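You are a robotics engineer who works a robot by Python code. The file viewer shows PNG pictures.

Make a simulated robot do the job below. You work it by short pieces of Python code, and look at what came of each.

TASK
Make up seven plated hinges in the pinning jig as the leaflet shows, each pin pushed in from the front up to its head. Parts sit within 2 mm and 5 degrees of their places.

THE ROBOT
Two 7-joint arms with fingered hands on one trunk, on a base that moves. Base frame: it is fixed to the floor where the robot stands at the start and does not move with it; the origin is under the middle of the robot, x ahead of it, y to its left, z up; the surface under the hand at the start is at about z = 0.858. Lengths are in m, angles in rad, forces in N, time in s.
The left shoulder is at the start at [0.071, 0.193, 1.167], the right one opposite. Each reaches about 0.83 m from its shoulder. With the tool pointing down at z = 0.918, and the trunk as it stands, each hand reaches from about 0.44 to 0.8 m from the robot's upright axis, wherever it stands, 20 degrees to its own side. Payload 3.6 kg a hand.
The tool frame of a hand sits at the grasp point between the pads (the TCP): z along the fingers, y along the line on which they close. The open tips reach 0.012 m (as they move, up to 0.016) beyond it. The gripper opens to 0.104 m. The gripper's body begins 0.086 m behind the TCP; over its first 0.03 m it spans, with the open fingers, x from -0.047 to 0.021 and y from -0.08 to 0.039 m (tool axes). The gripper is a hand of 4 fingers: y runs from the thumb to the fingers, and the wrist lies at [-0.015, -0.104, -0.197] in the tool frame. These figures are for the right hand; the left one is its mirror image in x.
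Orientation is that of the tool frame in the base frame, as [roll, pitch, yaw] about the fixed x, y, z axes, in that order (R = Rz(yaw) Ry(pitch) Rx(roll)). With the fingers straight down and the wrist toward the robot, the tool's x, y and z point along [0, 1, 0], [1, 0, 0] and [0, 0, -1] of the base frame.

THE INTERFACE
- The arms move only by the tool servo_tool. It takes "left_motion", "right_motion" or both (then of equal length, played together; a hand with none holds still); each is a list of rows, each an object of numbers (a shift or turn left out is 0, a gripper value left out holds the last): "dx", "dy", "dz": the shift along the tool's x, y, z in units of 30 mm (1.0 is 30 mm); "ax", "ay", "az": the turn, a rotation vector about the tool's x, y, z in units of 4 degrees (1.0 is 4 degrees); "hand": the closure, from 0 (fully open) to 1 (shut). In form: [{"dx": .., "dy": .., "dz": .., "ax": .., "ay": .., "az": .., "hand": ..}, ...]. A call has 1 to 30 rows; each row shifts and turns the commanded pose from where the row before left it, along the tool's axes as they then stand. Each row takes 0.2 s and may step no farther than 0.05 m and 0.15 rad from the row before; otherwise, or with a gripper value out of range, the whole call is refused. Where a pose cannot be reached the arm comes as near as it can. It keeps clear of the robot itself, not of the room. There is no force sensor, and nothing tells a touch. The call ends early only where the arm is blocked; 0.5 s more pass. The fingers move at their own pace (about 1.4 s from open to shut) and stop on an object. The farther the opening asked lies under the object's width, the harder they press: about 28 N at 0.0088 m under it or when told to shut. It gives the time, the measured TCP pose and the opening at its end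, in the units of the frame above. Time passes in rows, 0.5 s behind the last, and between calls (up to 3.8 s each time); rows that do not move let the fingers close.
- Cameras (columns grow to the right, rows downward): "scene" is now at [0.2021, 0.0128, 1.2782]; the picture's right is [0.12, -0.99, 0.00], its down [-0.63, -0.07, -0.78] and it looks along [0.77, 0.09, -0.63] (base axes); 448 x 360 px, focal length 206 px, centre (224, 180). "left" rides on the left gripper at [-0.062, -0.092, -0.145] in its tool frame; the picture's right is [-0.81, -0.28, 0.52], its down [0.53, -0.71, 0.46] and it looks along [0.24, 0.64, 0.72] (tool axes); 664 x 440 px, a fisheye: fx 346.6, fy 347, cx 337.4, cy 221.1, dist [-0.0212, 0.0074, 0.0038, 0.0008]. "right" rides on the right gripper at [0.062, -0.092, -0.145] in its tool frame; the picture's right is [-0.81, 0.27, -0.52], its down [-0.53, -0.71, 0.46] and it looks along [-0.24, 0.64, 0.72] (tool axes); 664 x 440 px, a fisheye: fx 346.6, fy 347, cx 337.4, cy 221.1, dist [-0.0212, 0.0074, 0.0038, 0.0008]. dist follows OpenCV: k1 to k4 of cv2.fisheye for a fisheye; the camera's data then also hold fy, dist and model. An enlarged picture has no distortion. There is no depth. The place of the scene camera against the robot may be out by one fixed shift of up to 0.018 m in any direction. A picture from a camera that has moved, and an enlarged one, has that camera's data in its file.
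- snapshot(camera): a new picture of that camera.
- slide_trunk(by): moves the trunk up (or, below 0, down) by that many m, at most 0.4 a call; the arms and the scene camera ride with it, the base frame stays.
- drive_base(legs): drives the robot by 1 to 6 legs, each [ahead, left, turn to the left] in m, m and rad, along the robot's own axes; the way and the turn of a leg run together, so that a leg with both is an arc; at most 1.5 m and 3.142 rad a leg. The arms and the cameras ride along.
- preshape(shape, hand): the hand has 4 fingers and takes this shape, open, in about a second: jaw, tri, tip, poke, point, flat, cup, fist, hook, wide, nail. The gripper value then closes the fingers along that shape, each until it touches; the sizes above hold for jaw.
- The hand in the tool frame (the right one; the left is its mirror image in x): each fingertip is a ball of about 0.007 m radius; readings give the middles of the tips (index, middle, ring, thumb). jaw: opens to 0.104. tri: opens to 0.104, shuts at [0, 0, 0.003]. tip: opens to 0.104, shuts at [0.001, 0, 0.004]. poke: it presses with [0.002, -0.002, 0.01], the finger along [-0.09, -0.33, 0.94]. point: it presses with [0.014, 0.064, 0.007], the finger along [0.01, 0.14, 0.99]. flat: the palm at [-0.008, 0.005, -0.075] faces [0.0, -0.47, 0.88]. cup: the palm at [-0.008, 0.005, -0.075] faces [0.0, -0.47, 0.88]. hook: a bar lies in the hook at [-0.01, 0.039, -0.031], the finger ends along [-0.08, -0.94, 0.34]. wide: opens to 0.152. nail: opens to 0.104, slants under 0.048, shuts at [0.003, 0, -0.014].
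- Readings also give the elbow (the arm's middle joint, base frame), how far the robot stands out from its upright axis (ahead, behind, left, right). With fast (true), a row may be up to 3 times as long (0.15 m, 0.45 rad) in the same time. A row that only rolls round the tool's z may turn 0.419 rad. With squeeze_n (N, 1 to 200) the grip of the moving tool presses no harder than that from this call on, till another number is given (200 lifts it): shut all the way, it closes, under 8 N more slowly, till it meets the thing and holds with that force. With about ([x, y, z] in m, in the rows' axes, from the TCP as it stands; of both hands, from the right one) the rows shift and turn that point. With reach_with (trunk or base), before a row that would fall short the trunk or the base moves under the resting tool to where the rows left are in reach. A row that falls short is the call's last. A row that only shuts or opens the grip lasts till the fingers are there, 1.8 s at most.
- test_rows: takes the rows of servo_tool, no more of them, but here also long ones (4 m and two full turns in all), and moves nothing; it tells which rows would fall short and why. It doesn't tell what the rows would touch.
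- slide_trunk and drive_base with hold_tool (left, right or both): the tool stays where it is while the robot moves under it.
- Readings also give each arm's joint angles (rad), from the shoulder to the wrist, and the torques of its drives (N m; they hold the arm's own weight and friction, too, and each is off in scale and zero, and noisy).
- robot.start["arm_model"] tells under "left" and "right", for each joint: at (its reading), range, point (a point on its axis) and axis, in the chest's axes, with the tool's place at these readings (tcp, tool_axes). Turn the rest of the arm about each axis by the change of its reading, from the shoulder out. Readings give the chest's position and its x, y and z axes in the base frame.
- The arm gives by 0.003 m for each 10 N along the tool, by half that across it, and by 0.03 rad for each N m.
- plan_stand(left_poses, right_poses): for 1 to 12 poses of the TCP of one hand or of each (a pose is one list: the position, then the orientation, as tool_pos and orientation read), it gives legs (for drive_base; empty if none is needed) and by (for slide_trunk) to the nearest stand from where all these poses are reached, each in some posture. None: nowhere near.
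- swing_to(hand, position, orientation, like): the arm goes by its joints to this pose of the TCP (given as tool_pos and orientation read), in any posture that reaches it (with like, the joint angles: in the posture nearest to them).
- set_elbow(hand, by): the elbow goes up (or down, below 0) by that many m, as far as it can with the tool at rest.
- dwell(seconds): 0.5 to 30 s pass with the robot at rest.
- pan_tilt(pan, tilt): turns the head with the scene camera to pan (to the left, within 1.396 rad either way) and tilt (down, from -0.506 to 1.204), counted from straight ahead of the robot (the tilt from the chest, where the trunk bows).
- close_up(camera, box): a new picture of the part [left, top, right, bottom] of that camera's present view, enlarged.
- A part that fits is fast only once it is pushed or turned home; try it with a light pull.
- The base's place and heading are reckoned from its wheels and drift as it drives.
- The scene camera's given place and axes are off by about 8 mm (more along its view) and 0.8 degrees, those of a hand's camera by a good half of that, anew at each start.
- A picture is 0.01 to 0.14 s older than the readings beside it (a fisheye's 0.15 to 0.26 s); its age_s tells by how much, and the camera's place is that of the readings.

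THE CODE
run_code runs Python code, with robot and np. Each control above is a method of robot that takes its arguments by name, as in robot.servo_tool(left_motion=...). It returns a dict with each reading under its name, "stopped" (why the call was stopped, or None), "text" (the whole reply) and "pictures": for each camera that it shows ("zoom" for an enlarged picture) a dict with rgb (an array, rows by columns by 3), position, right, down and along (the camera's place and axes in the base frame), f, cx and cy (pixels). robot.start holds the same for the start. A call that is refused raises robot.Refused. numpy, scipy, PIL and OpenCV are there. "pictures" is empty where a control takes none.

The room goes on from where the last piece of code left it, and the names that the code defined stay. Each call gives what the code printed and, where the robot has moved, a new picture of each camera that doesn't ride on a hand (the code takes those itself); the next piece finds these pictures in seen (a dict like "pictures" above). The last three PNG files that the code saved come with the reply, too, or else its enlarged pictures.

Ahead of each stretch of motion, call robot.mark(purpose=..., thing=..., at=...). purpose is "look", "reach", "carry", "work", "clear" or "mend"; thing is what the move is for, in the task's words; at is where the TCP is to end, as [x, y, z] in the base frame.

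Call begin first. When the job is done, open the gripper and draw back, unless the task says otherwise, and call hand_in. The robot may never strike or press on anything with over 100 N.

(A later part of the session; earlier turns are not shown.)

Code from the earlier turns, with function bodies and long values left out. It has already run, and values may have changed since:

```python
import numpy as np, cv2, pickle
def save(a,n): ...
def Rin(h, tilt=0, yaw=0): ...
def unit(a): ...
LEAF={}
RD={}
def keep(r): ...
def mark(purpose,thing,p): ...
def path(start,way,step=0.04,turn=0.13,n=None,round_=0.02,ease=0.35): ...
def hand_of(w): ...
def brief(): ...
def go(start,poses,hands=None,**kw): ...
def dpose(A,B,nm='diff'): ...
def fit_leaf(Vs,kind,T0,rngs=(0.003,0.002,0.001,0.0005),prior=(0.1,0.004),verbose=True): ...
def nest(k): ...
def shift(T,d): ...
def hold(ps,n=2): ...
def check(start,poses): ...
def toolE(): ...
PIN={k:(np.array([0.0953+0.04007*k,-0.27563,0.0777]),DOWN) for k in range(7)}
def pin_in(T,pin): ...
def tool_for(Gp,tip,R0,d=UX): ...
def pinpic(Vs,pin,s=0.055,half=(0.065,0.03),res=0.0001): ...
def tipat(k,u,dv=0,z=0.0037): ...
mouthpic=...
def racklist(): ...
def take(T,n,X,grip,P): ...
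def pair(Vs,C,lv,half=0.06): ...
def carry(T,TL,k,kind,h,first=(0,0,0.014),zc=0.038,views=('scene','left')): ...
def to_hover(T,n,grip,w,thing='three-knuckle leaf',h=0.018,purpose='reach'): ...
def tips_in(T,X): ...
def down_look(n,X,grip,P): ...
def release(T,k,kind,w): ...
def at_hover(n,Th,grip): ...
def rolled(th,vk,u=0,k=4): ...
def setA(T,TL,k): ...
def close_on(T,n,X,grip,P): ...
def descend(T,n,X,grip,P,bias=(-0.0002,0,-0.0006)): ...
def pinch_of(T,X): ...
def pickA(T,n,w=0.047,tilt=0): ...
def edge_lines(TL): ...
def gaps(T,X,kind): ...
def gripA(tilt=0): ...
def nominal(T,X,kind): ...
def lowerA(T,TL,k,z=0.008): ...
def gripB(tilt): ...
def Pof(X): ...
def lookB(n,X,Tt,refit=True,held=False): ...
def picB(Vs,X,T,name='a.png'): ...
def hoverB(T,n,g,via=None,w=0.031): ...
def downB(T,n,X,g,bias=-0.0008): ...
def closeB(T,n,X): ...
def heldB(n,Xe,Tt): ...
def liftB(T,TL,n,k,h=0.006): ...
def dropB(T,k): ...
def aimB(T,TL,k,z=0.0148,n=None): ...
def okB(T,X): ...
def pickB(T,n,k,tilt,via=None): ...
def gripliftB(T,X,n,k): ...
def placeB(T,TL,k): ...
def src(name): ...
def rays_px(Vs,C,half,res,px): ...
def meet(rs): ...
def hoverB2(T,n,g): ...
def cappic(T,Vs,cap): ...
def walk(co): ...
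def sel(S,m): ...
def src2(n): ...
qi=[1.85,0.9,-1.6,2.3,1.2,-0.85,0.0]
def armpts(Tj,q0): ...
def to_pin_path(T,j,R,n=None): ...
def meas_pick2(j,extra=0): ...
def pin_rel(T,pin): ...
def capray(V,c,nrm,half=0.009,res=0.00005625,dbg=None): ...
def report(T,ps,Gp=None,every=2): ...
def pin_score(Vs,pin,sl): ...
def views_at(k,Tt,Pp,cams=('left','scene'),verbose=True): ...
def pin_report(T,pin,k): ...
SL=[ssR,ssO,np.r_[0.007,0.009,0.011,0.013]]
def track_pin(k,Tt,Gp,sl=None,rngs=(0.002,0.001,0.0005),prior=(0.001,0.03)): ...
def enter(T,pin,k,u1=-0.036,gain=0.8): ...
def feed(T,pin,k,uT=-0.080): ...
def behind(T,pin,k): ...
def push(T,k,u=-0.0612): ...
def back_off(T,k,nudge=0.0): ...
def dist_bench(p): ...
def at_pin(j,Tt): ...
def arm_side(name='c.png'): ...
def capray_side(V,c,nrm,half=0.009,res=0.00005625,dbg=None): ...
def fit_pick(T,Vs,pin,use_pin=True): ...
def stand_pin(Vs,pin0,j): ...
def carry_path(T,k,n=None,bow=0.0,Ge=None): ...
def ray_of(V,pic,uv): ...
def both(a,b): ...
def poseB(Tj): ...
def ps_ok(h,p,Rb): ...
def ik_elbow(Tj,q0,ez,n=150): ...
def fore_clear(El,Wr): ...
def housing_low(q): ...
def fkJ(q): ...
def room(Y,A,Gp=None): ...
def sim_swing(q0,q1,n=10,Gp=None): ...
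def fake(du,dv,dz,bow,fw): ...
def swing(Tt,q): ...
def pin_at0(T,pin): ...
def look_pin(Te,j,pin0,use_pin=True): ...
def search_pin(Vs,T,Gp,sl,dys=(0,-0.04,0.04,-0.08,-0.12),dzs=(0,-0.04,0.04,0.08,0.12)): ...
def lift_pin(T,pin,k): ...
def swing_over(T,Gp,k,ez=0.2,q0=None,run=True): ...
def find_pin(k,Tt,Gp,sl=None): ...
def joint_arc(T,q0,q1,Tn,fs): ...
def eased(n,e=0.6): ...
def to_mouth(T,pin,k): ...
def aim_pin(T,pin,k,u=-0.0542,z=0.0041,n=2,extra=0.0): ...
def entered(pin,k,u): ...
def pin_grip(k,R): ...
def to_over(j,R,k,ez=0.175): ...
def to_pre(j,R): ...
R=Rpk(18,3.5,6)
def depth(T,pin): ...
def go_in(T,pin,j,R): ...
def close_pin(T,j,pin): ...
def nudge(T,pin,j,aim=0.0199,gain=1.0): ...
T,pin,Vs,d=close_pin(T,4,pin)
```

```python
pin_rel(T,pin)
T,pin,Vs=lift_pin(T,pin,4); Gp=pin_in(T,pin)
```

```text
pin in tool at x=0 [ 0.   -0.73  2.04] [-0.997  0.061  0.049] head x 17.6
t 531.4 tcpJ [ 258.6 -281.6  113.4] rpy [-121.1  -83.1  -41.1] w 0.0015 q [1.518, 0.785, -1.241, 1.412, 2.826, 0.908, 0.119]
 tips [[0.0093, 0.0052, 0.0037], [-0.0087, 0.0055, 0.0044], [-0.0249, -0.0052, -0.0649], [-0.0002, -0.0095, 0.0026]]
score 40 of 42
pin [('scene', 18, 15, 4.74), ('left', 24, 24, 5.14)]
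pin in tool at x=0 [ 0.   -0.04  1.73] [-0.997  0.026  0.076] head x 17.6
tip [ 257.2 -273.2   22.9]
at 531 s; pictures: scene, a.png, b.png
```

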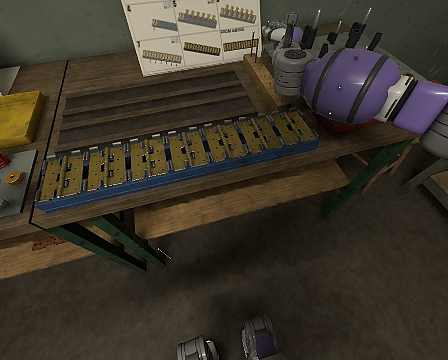

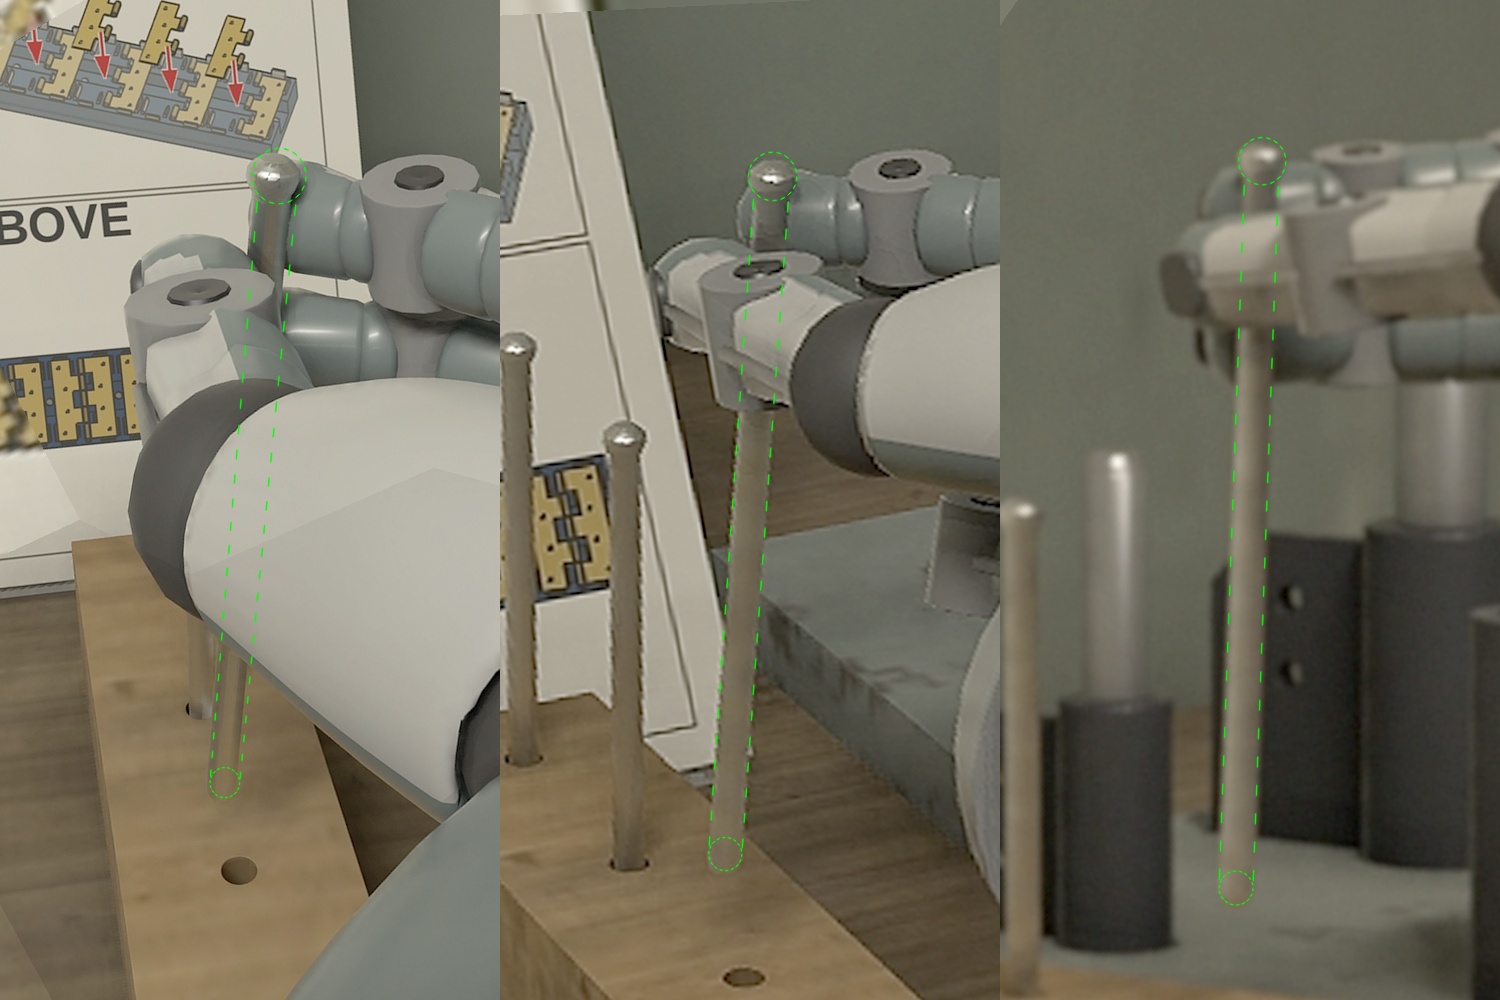

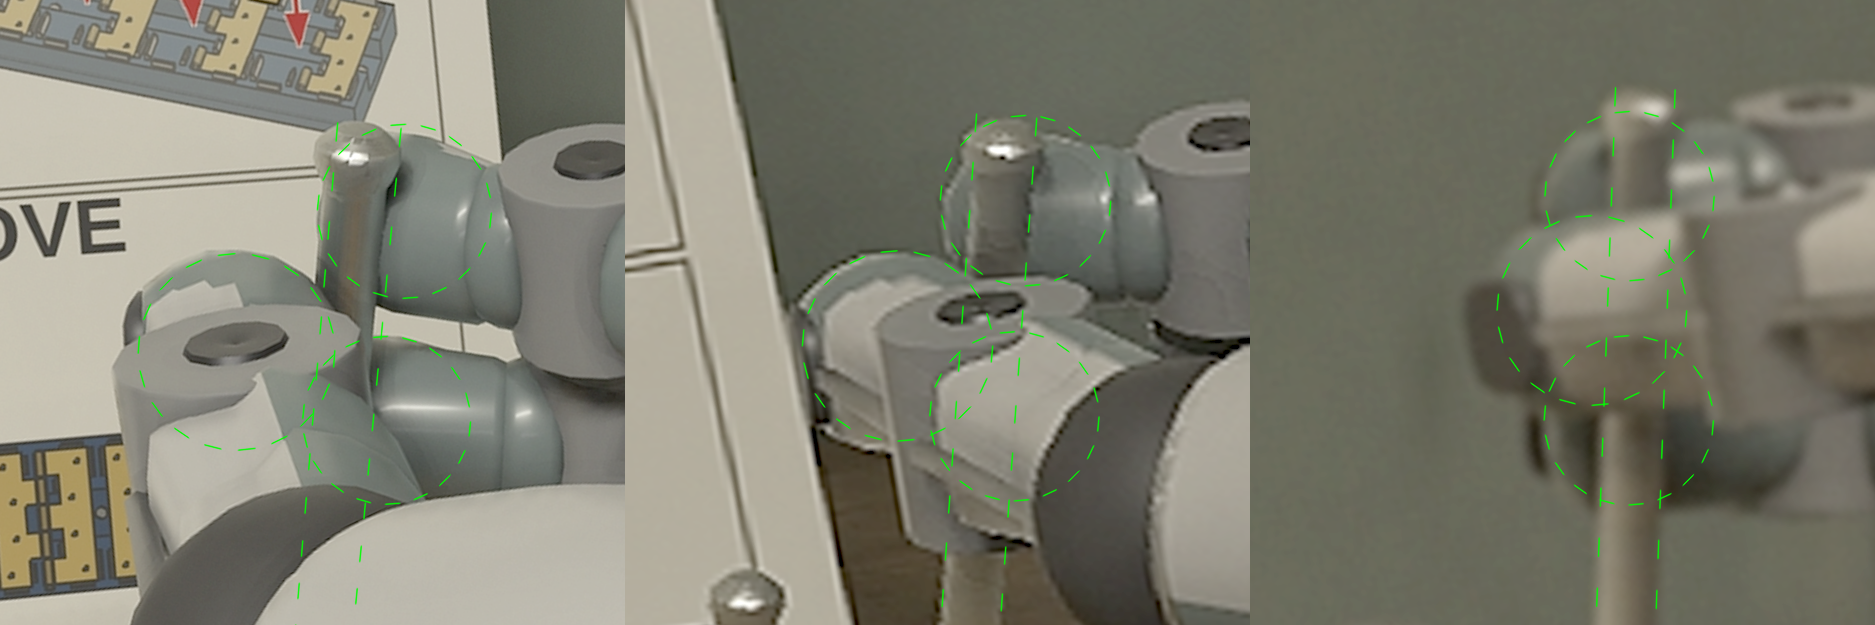

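```python
del PIN[4]
def carry_over(T,Gp,k,ez=0.2,q0=None,f0=0.28,sim=True):
    piv=Gp[0]+0.02*Gp[1]; a=unit(np.array([Gp[1][0],Gp[1][1]*0.5,Gp[1][2]+0.09])); Ge=(piv-0.02*a,a)
    Tn=tool_for(Ge,tipat(k,0.035,0,0.05),Rin('right')); qn,e,m,A=ik_elbow(Tn,np.array(q0 if q0 is not None else qi),ez); print('q',qn.round(2),round(e,4),round(m,2))
    q_=np.array(RD['right_joint angles'])
    if sim: sim_swing(q_,qn,10,Gp=Ge)
    return Ge,Tn,qn,joint_arc(T,q_,qn,Tn,f0*eased(8))
def run_carry(T,ps,Tn,qn,Ge,k):
    assert check(T,ps); go(T,ps); brief()
    swing(Tn,qn); keep(robot.dwell(seconds=0.5))
    return find_pin(k,shift(toolE(),[-0.002,0.0005,0]),Ge)
Ge,Tn,qn,ps=carry_over(T,Gp,4)
T,pin,Vs=run_carry(T,ps,Tn,qn,Ge,4)
```

```text
q [ 1.69  0.74 -1.24  2.06  1.42 -1.1  -0.37] 0.0 0.46
0.0 [ 258. -282.  111.] wrist [  37. -243.  119.] elbow [-216. -377.  167.] hand 61(0) pins 38 fore (40, 0.115, 3) tip [ 265. -271.   22.]
0.1 [ 255. -201.  145.] wrist [  32. -225.  134.] elbow [-213. -376.  170.] hand 76(0) pins 50 fore (51, 0.115, 3) tip [ 268. -198.   56.]
0.2 [ 232. -123.  170.] wrist [  26. -208.  148.] elbow [-210. -375.  173.] hand 91(0) pins 116 fore (63, 0.115, 3) tip [ 253. -128.   83.]
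0.3 [193. -53. 183.] wrist [  18. -191.  162.] elbow [-208. -374.  176.] hand 106(0) pins 181 fore (76, 0.115, 3) tip [225. -66. 101.]
0.4 [144.   2. 184.] wrist [   8. -176.  175.] elbow [-205. -373.  179.] hand 122(0) pins 248 fore (89, 0.115, 3) tip [188. -16. 108.]
0.5 [ 91.  42. 171.] wrist [  -3. -161.  189.] elbow [-203. -372.  183.] hand 131(6) pins 292 fore (101, 0.115, 3) tip [147.  20. 105.]
0.6 [ 41.  63. 150.] wrist [ -15. -148.  202.] elbow [-200. -371.  186.] hand 122(6) pins 312 fore (112, 0.115, 0) tip [108.  41.  95.]
0.7 [ -1.  67. 122.] wrist [ -28. -135.  215.] elbow [-198. -369.  189.] hand 101(7) pins 333 fore (122, 0.115, 0) tip [76. 48. 80.]
0.8 [-32.  56.  93.] wrist [ -42. -124.  227.] elbow [-195. -368.  193.] hand 72(7) pins 354 fore (132, 0.115, 0) tip [52. 42. 65.]
0.9 [-49.  32.  68.] wrist [ -57. -114.  238.] elbow [-193. -367.  196.] hand 47(7) pins 375 fore (141, 0.23, 3) tip [39. 25. 54.]
1.0 [-55.   0.  51.] wrist [ -74. -105.  249.] elbow [-191. -366.  200.] hand 30(7) pins 396 fore (141, 0.3, 3) tip [35. -0. 50.]
t 533.5 tcpJ [202.7 -67.9 186.1] rpy [110.9 -68.2 130.1] w 0.0015 q [1.599, 0.782, -1.292, 1.588, 2.382, 0.363, 0.059]
 tips [[0.0093, 0.0052, 0.0037], [-0.0087, 0.0055, 0.0044], [-0.0249, -0.0052, -0.0649], [-0.0002, -0.0095, 0.0026]]
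swing took 2.9
t 536.4 tcpJ [-54.9   1.1  50.8] rpy [179.9   9.5 179.2] w 0.0015 q [1.684, 0.744, -1.25, 2.058, 1.421, -1.087, -0.377]
 tips [[0.0088, 0.0058, 0.0043], [-0.0091, 0.0061, 0.0027], [-0.0253, -0.0046, -0.0651], [-0.0003, -0.0092, 0.0019]]
elbow [-0.1918 -0.3662  0.2057]
tool err [-0.13 -1.32  0.72] [ 0.06  0.04 -0.13]
vs reading [-2.13 -0.82  0.72] [ 0.06  0.04 -0.13]
score 32 of 35
pin [('right', 12, 10, 4.79), ('left', 19, 19, 5.04), ('scene', 4, 4, 4.89)]
in tool [ 0.   -1.68  0.74] [-0.9909 -0.0346  0.1302] | tip [32.52 -5.76 52.02] dir [ 0.9982 -0.0513  0.0309]
at 537 s; pictures: scene, a.png
```

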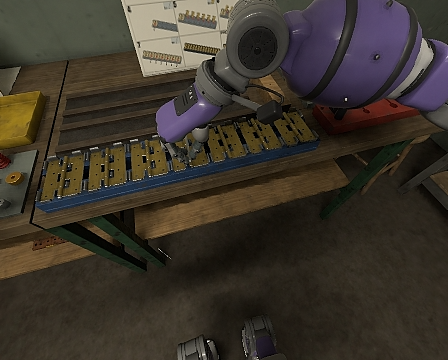

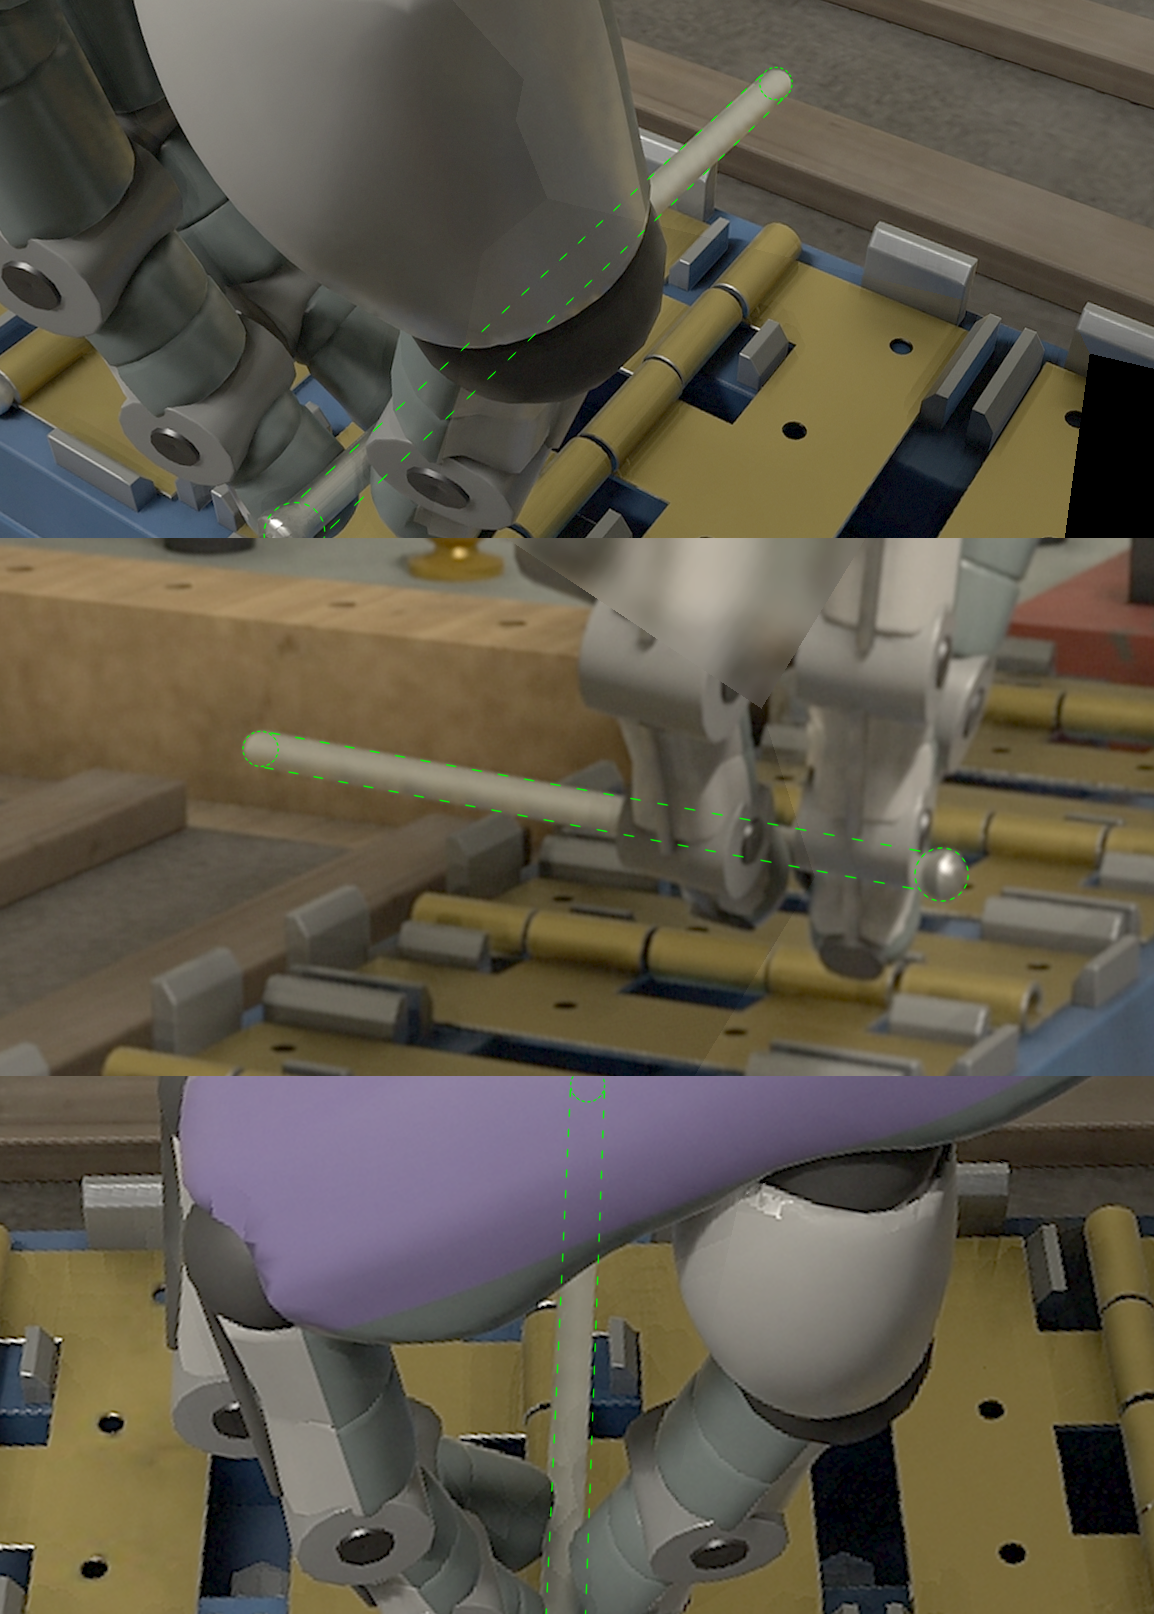

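```python
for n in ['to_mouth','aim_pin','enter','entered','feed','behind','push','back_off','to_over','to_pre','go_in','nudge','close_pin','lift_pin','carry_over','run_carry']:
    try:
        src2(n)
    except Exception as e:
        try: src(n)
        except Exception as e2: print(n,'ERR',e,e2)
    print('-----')
```

```text
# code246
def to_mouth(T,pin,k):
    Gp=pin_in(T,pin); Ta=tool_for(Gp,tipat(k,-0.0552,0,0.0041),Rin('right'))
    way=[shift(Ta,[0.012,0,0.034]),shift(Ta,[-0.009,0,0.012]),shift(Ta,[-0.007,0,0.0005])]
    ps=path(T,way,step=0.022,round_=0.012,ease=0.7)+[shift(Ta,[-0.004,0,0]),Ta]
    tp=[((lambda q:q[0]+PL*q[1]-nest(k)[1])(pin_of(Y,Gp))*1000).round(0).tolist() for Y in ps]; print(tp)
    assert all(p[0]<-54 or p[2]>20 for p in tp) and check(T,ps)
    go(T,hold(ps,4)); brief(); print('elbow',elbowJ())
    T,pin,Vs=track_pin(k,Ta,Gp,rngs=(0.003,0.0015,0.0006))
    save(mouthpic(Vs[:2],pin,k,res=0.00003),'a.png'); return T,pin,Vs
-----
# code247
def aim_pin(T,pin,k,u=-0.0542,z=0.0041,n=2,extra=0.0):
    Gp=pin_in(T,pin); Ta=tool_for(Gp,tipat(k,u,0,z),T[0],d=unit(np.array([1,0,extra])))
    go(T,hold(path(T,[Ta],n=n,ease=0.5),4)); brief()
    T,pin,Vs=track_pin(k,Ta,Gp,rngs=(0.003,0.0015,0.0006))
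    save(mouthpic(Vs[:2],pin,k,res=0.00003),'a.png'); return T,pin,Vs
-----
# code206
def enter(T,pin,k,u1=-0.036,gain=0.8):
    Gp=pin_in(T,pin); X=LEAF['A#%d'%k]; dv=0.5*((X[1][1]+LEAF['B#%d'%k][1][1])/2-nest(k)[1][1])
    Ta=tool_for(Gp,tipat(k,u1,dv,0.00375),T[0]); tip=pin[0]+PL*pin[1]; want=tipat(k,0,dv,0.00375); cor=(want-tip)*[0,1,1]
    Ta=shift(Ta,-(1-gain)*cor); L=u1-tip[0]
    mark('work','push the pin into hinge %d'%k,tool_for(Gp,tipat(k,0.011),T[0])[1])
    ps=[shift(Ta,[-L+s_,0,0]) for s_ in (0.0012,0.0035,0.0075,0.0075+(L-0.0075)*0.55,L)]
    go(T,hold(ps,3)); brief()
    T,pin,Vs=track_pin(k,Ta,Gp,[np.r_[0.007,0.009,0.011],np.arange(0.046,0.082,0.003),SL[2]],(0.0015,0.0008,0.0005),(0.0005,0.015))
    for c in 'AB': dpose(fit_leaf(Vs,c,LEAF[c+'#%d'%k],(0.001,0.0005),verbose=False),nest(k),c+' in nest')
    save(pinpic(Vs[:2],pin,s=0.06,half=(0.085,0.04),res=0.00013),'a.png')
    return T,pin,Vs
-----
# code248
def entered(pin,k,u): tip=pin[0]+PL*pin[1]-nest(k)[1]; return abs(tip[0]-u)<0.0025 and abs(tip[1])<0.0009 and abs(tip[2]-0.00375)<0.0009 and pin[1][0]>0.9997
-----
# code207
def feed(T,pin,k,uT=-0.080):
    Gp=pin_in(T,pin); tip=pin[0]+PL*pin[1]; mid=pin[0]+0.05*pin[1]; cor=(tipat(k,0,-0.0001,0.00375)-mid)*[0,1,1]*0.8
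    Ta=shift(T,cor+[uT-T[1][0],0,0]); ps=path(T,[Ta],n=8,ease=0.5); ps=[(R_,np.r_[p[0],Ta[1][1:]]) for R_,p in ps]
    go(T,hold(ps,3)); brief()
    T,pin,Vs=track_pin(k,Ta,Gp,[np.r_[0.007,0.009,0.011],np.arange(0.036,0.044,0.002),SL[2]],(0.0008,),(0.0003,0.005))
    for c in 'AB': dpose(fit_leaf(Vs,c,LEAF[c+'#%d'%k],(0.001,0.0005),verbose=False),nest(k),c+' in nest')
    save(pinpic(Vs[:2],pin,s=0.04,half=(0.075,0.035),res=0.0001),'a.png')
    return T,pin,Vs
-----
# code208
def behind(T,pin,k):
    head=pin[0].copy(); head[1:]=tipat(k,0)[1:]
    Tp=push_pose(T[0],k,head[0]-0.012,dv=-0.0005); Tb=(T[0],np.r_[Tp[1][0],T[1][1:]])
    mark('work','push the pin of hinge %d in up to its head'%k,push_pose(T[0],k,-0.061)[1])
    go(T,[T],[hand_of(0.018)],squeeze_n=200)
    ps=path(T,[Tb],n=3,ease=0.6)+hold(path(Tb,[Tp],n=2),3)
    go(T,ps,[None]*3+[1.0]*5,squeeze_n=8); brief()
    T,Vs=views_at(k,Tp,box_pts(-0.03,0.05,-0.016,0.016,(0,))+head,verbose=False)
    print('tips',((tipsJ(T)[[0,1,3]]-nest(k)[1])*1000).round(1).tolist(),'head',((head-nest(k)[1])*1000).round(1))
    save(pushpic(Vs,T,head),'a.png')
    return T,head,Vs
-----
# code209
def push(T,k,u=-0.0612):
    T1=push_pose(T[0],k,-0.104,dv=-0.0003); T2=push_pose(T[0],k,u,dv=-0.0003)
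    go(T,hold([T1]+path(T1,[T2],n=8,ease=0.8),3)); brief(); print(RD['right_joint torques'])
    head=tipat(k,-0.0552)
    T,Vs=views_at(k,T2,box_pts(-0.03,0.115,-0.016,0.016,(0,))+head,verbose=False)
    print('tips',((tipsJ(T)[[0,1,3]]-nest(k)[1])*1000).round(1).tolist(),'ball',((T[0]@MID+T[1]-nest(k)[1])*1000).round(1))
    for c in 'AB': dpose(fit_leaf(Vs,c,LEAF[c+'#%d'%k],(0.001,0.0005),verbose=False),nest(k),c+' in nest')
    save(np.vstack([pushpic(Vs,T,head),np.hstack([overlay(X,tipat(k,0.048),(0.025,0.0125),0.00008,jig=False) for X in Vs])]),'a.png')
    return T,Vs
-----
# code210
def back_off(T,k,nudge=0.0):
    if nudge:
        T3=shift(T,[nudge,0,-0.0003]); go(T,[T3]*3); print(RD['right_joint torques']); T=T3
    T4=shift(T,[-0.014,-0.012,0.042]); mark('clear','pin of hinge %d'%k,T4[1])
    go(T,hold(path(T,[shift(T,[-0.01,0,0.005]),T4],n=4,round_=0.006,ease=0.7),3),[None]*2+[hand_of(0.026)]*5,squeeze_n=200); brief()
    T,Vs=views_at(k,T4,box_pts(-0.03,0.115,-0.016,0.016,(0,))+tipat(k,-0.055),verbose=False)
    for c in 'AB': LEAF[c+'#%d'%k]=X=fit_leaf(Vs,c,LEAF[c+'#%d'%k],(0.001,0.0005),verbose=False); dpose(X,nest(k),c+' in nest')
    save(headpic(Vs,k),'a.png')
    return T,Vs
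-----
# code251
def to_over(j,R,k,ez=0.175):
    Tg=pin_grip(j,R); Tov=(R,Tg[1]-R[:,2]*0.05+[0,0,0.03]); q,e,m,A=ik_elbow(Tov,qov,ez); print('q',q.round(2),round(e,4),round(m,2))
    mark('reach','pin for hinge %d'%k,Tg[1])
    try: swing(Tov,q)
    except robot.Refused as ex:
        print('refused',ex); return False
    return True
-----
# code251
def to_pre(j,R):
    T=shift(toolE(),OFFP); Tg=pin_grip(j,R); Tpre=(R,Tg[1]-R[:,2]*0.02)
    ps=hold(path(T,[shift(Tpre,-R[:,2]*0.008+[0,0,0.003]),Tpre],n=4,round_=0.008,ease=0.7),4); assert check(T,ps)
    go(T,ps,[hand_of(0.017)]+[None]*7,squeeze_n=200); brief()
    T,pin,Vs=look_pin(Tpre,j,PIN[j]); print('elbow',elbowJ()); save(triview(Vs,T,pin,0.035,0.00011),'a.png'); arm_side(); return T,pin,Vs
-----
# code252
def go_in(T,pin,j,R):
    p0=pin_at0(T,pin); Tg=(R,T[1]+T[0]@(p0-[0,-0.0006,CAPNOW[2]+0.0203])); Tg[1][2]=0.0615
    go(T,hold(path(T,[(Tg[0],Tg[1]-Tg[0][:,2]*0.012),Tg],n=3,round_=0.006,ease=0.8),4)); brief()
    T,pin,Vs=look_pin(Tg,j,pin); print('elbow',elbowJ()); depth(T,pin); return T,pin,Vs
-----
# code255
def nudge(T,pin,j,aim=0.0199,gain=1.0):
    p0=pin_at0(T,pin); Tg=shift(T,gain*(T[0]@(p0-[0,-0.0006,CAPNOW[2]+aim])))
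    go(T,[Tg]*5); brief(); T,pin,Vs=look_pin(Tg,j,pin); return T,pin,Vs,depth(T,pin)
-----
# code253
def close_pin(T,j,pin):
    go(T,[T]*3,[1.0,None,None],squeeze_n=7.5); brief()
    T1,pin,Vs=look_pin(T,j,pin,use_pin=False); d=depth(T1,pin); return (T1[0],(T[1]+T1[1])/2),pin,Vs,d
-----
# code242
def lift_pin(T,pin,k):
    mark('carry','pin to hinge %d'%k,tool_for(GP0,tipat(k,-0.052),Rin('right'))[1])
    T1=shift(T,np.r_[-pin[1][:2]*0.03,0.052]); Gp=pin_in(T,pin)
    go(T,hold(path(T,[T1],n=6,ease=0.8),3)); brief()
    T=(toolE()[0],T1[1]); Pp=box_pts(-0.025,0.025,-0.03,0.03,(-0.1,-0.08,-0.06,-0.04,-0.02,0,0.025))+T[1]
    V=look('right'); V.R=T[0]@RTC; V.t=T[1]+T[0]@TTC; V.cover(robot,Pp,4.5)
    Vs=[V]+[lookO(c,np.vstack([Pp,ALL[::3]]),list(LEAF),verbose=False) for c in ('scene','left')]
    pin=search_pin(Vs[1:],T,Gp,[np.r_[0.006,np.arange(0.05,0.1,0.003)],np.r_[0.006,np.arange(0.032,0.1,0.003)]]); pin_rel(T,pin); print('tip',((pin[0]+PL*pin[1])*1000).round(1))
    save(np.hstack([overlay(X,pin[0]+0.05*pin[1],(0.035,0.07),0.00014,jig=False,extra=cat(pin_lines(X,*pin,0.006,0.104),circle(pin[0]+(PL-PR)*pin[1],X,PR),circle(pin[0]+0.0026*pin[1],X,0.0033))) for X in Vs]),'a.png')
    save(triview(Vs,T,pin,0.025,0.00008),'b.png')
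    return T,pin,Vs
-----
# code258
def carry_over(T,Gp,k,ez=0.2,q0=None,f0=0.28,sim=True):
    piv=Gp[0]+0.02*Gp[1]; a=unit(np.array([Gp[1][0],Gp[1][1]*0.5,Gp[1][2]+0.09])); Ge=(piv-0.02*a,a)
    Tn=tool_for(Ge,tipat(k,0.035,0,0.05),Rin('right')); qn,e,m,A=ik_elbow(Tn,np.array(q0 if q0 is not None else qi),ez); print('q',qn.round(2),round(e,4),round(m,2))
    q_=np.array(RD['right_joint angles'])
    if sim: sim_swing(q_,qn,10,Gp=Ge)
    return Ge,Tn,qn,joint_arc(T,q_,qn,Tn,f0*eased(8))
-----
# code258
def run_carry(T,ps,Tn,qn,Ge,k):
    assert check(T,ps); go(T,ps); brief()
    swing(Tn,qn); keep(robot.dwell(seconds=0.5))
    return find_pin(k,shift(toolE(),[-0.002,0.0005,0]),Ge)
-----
at 537 s; pictures: none, as the robot has not moved
```

```python
mark('carry','pin to hinge 4',tool_for(pin_in(T,pin),tipat(4,-0.0552,0,0.0041),Rin('right'))[1])
T,pin,Vs=to_mouth(T,pin,4)
```

```text
[[25.0, -5.0, 51.0], [11.0, -4.0, 48.0], [-6.0, -3.0, 45.0], [-26.0, -1.0, 41.0], [-44.0, -0.0, 36.0], [-57.0, -0.0, 24.0], [-63.0, -0.0, 13.0], [-62.0, 0.0, 5.0], [-59.0, 0.0, 4.0], [-55.0, 0.0, 4.0]]
t 539.7 tcpJ [-143.2   -0.1    4.7] rpy [-179.8    7.8 -177.6] w 0.0015 q [1.538, 0.82, -1.316, 2.313, 1.225, -1.047, -0.237]
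 tips [[0.0096, 0.0055, 0.0037], [-0.0094, 0.0059, 0.0046], [-0.0253, -0.0046, -0.0651], [-0.0014, -0.0088, 0.002]]
elbow [-0.2207 -0.382   0.1762]
tool err [ 0.74 -0.54 -1.15] [ 0.01 -0.22  0.14]
vs reading [-1.06  0.96  0.89] [ 0.08  0.11 -0.22]
pin [('right', 12, 11, 4.59), ('left', 19, 18, 5.04), ('scene', 4, 3, 4.41)]
in tool [ 0.   -1.04  0.27] [-0.9892 -0.0018  0.1466] | tip [-54.48   3.25   2.28] dir [ 0.9993  0.0353 -0.0126]
at 540 s; pictures: scene, a.png
```

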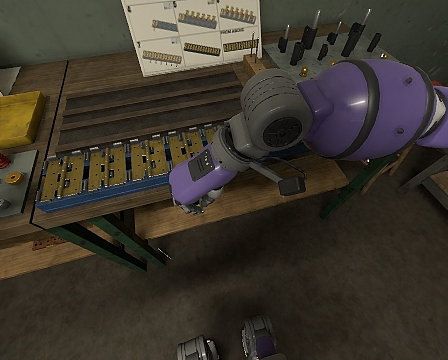

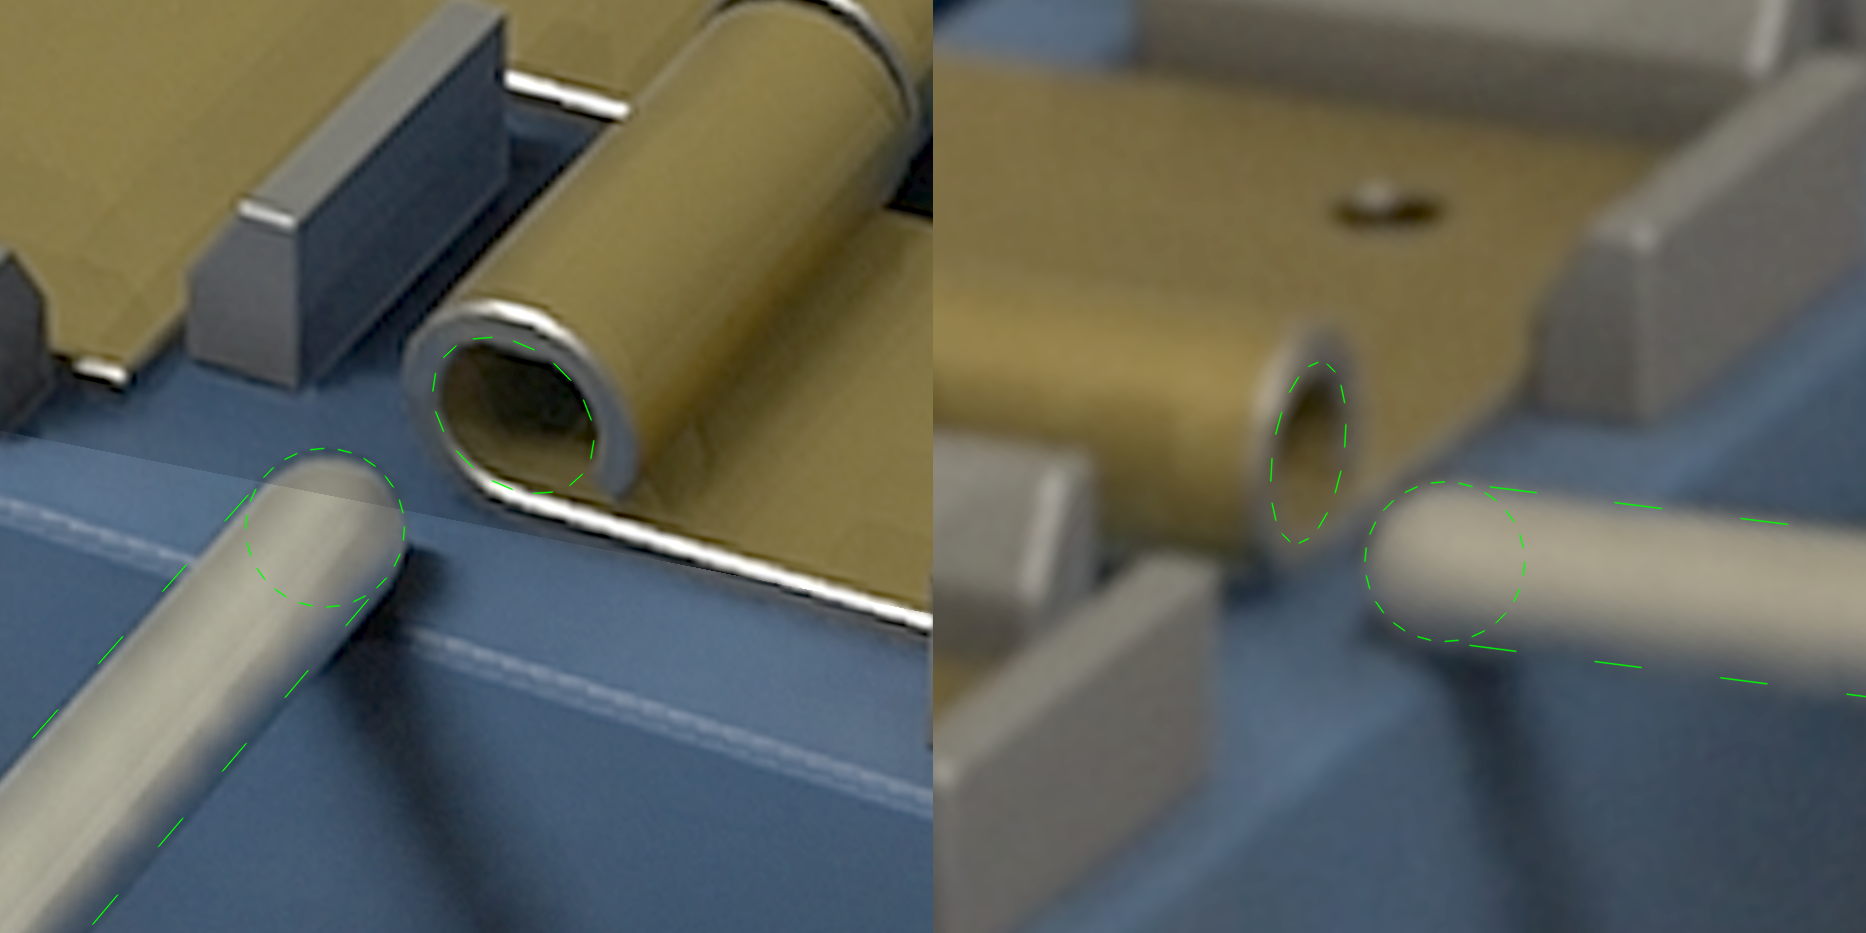

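```python
T,pin,Vs=aim_pin(T,pin,4,z=0.0046,n=3,extra=0.006)
```

```text
t 541.2 tcpJ [-141.6   -0.8    7. ] rpy [-179.6    8.4 -179.5] w 0.0017 q [1.532, 0.82, -1.314, 2.334, 1.178, -1.056, -0.18]
 tips [[0.0096, 0.0055, 0.0037], [-0.0094, 0.0059, 0.0046], [-0.0253, -0.0046, -0.0651], [-0.0014, -0.0088, 0.002]]
tool err [-0.2   0.07  0.69] [-0.16  0.41  0.09]
vs reading [-2.63  1.61 -0.08] [ 0.15  0.08 -0.23]
pin [('right', 12, 11, 4.56), ('left', 19, 18, 5.09), ('scene', 4, 2, 4.41)]
in tool [ 0.   -1.15  0.14] [-0.9845  0.0109  0.1748] | tip [-54.42   1.21   2.2 ] dir [ 0.9995  0.014  -0.0298]
at 541 s; pictures: scene, a.png
```

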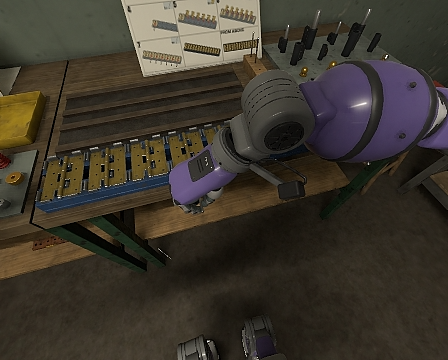

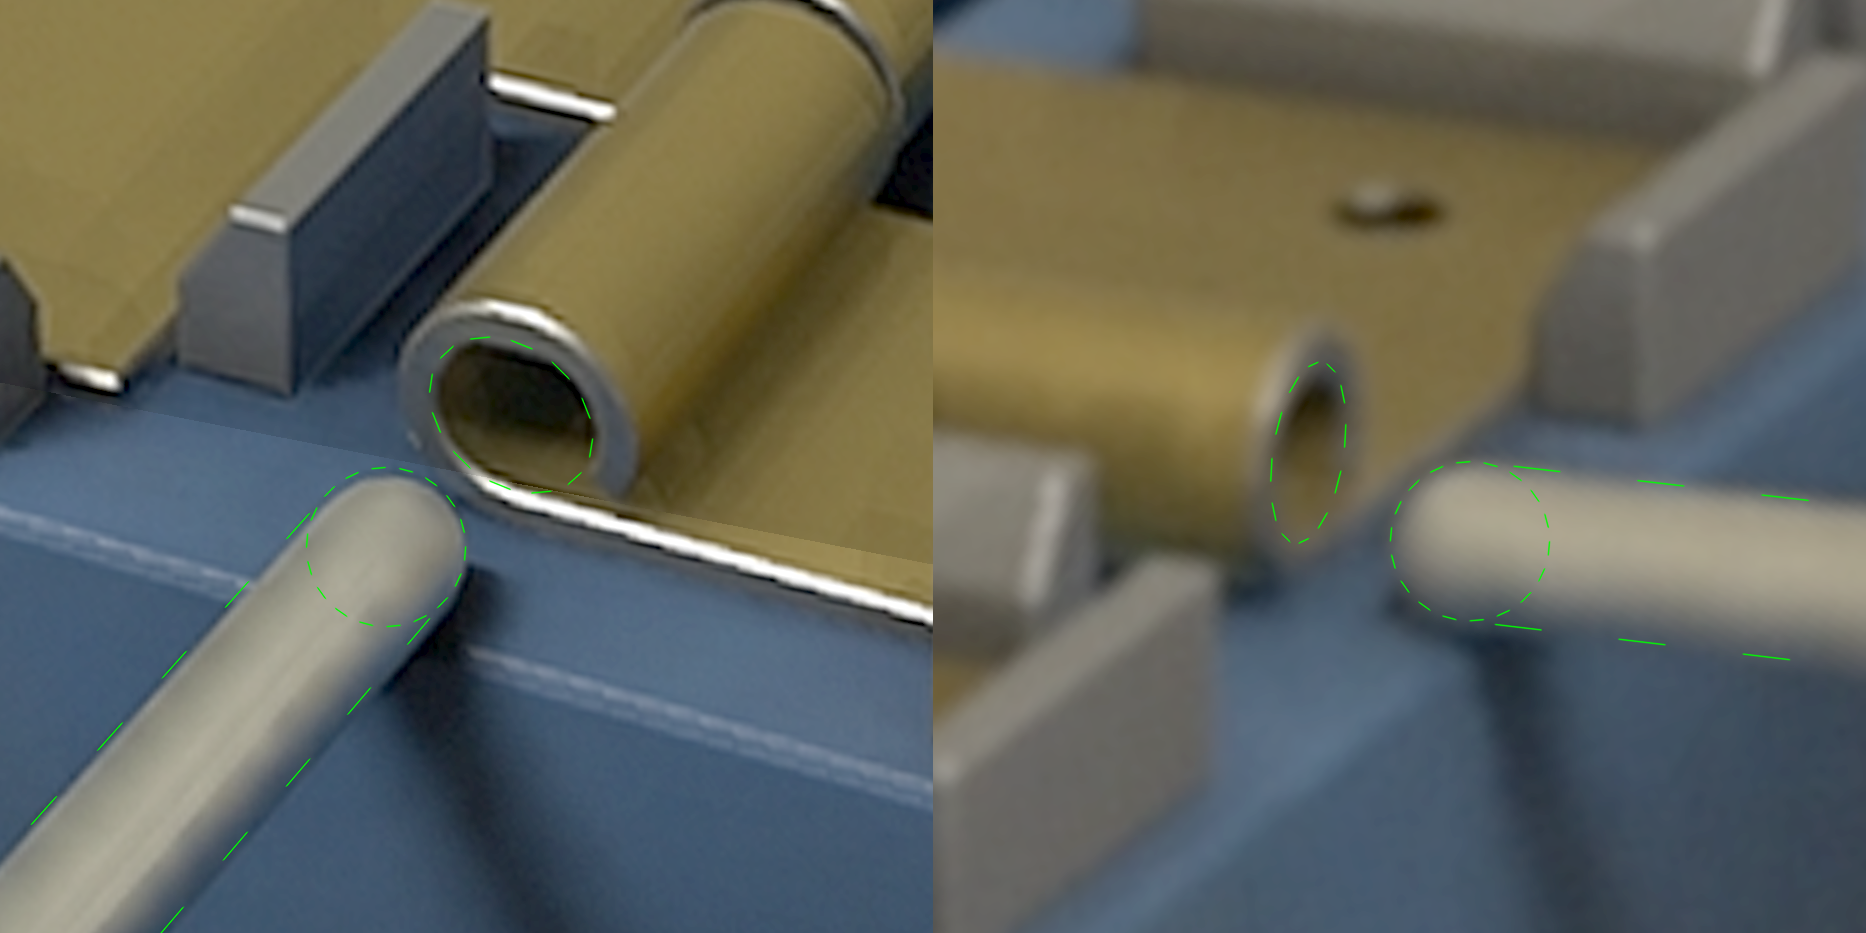

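```python
k=4
Gp=pin_in(T,pin)
Ta=tool_for(Gp,tipat(k,-0.0488,-0.0002,0.0042),T[0],d=unit(np.array([1,0,-0.004])))
print((Ta[1]-T[1])*1000)
mark('work','push the pin into hinge 4',tool_for(Gp,tipat(k,0.011),T[0])[1])
go(T,hold([shift(Ta,[-0.004,0,0]),shift(Ta,[-0.002,0,0]),Ta],4)); brief()
T,pin,Vs=track_pin(k,Ta,Gp,rngs=(0.003,0.0015,0.0006))
save(mouthpic(Vs[:2],pin,k,res=0.00003),'a.png')
```

```text
[ 5.5873 -0.1531 -0.3176]
t 542.7 tcpJ [-137.8    0.4    7.6] rpy [-179.7   10.   179.4] w 0.0017 q [1.527, 0.822, -1.312, 2.34, 1.133, -1.054, -0.159]
 tips [[0.0096, 0.0055, 0.0037], [-0.0094, 0.0059, 0.0046], [-0.0253, -0.0046, -0.0651], [-0.0014, -0.0088, 0.002]]
tool err [-0.41 -0.04  0.34] [ 0.08 -0.1  -0.19]
vs reading [-1.36  0.23 -0.68] [ 0.06  0.1  -0.21]
pin [('right', 12, 9, 4.76), ('left', 19, 17, 5.09), ('scene', 4, 1, 4.46)]
in tool [ 0.   -1.07  0.15] [-0.9817  0.0122  0.1902] | tip [-49.22  -0.34   3.3 ] dir [ 0.9998 -0.0021 -0.0178]
at 543 s; pictures: scene, a.png
```

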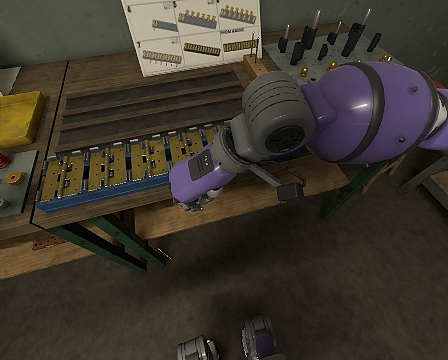

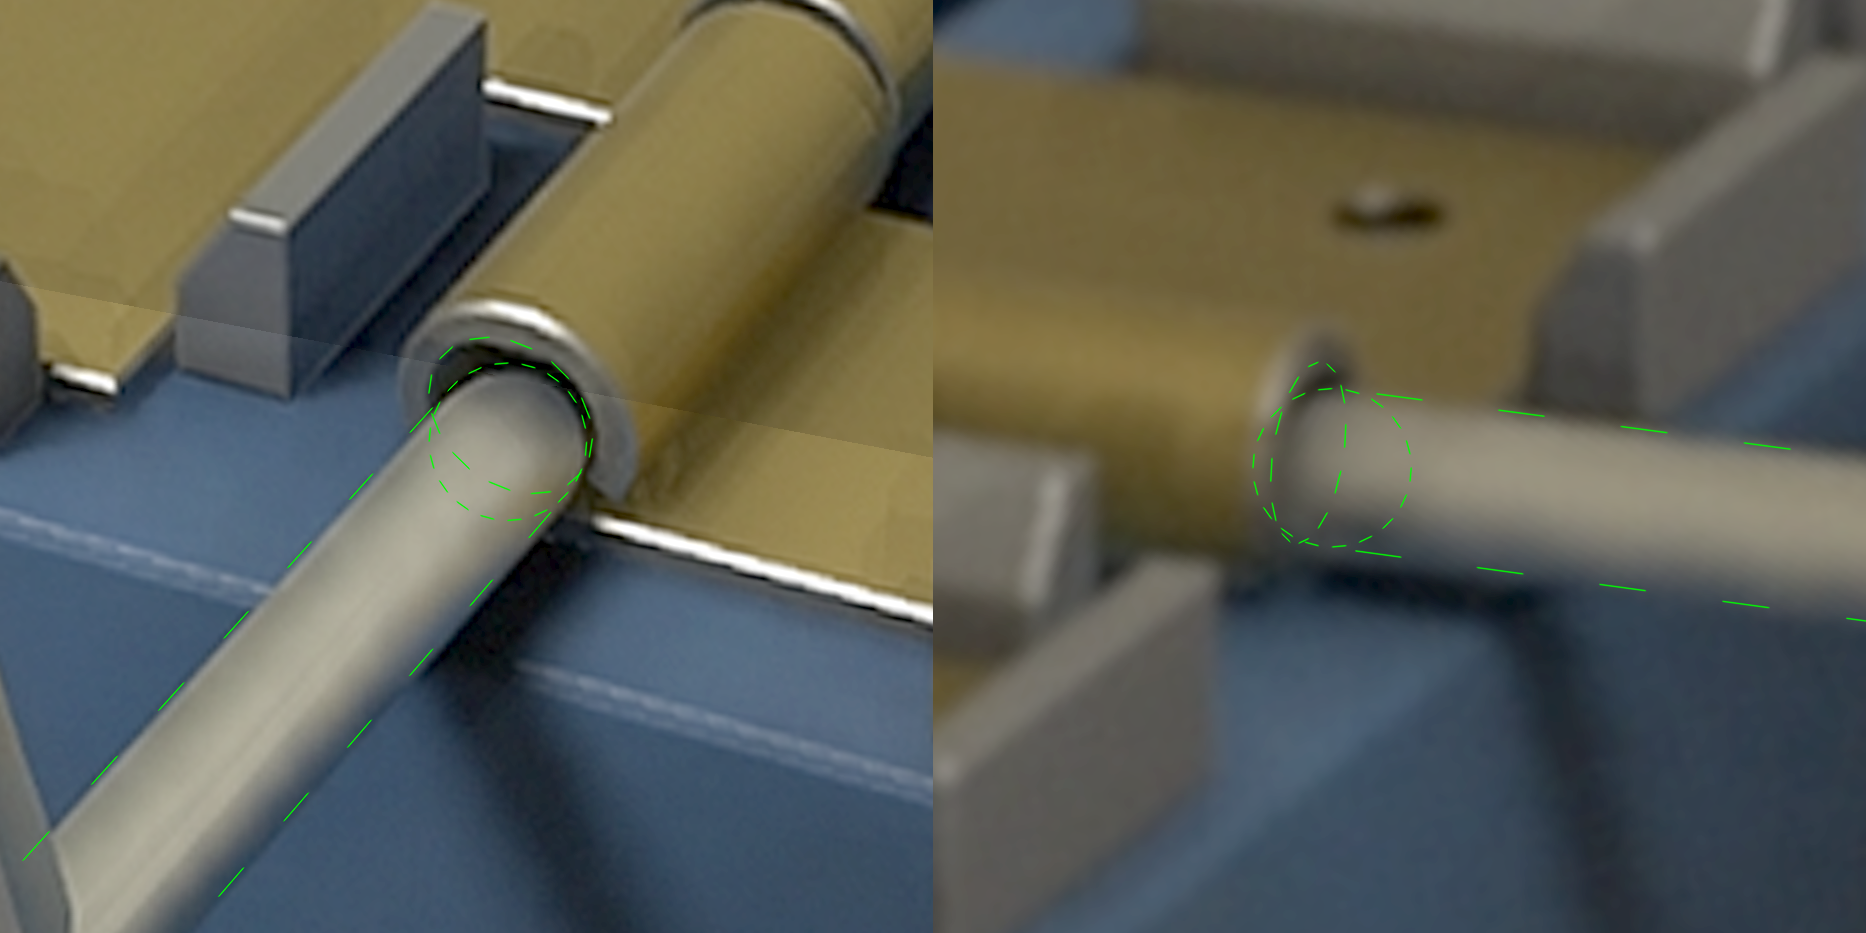

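```python
Gp=pin_in(T,pin)
Ta=tool_for(Gp,tipat(k,-0.036,-0.0001,0.0038),T[0],d=unit(np.array([1,0,0.0])))
L=Ta[1][0]-T[1][0]
ps=[interp for interp in path(T,[Ta],n=5,ease=0.6)]
go(T,hold(ps,3)); brief()
T,pin,Vs=track_pin(k,Ta,Gp,[np.r_[0.007,0.009,0.011],np.arange(0.046,0.082,0.003),SL[2]],(0.0015,0.0008,0.0005),(0.0005,0.015))
for c in 'AB': dpose(fit_leaf(Vs,c,LEAF[c+'#%d'%k],(0.001,0.0005),verbose=False),nest(k),c+' in nest')
save(pinpic(Vs[:2],pin,s=0.06,half=(0.085,0.04),res=0.00013),'a.png')
print(entered(pin,k,-0.036))
```

```text
t 544.4 tcpJ [-123.1    0.3    6.6] rpy [-179.9   11.2  179.3] w 0.0018 q [1.531, 0.813, -1.309, 2.304, 1.136, -1.042, -0.192]
 tips [[0.0096, 0.0055, 0.0037], [-0.0094, 0.0059, 0.0046], [-0.0253, -0.0046, -0.0651], [-0.0003, -0.009, 0.0016]]
tool err [0.21 0.68 0.18] [ 0.25 -0.02 -0.14]
vs reading [-2.6   1.01 -0.6 ] [ 0.16  0.21 -0.09]
pin [('right', 3, 3, 4.74), ('left', 13, 13, 5.09), ('scene', 4, 3, 4.46)]
in tool [ 0.   -1.05  0.02] [-0.9814  0.0119  0.1915] | tip [-35.8    0.35   4.01] dir [ 1.     -0.0027 -0.001 ]
A in nest [ 0.03 -0.1  -0.17] [-0.01  0.12  0.01]
B in nest [-0.07  0.01 -0.03] [-0.37  0.11 -0.13]
True
at 544 s; pictures: scene, a.png
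```

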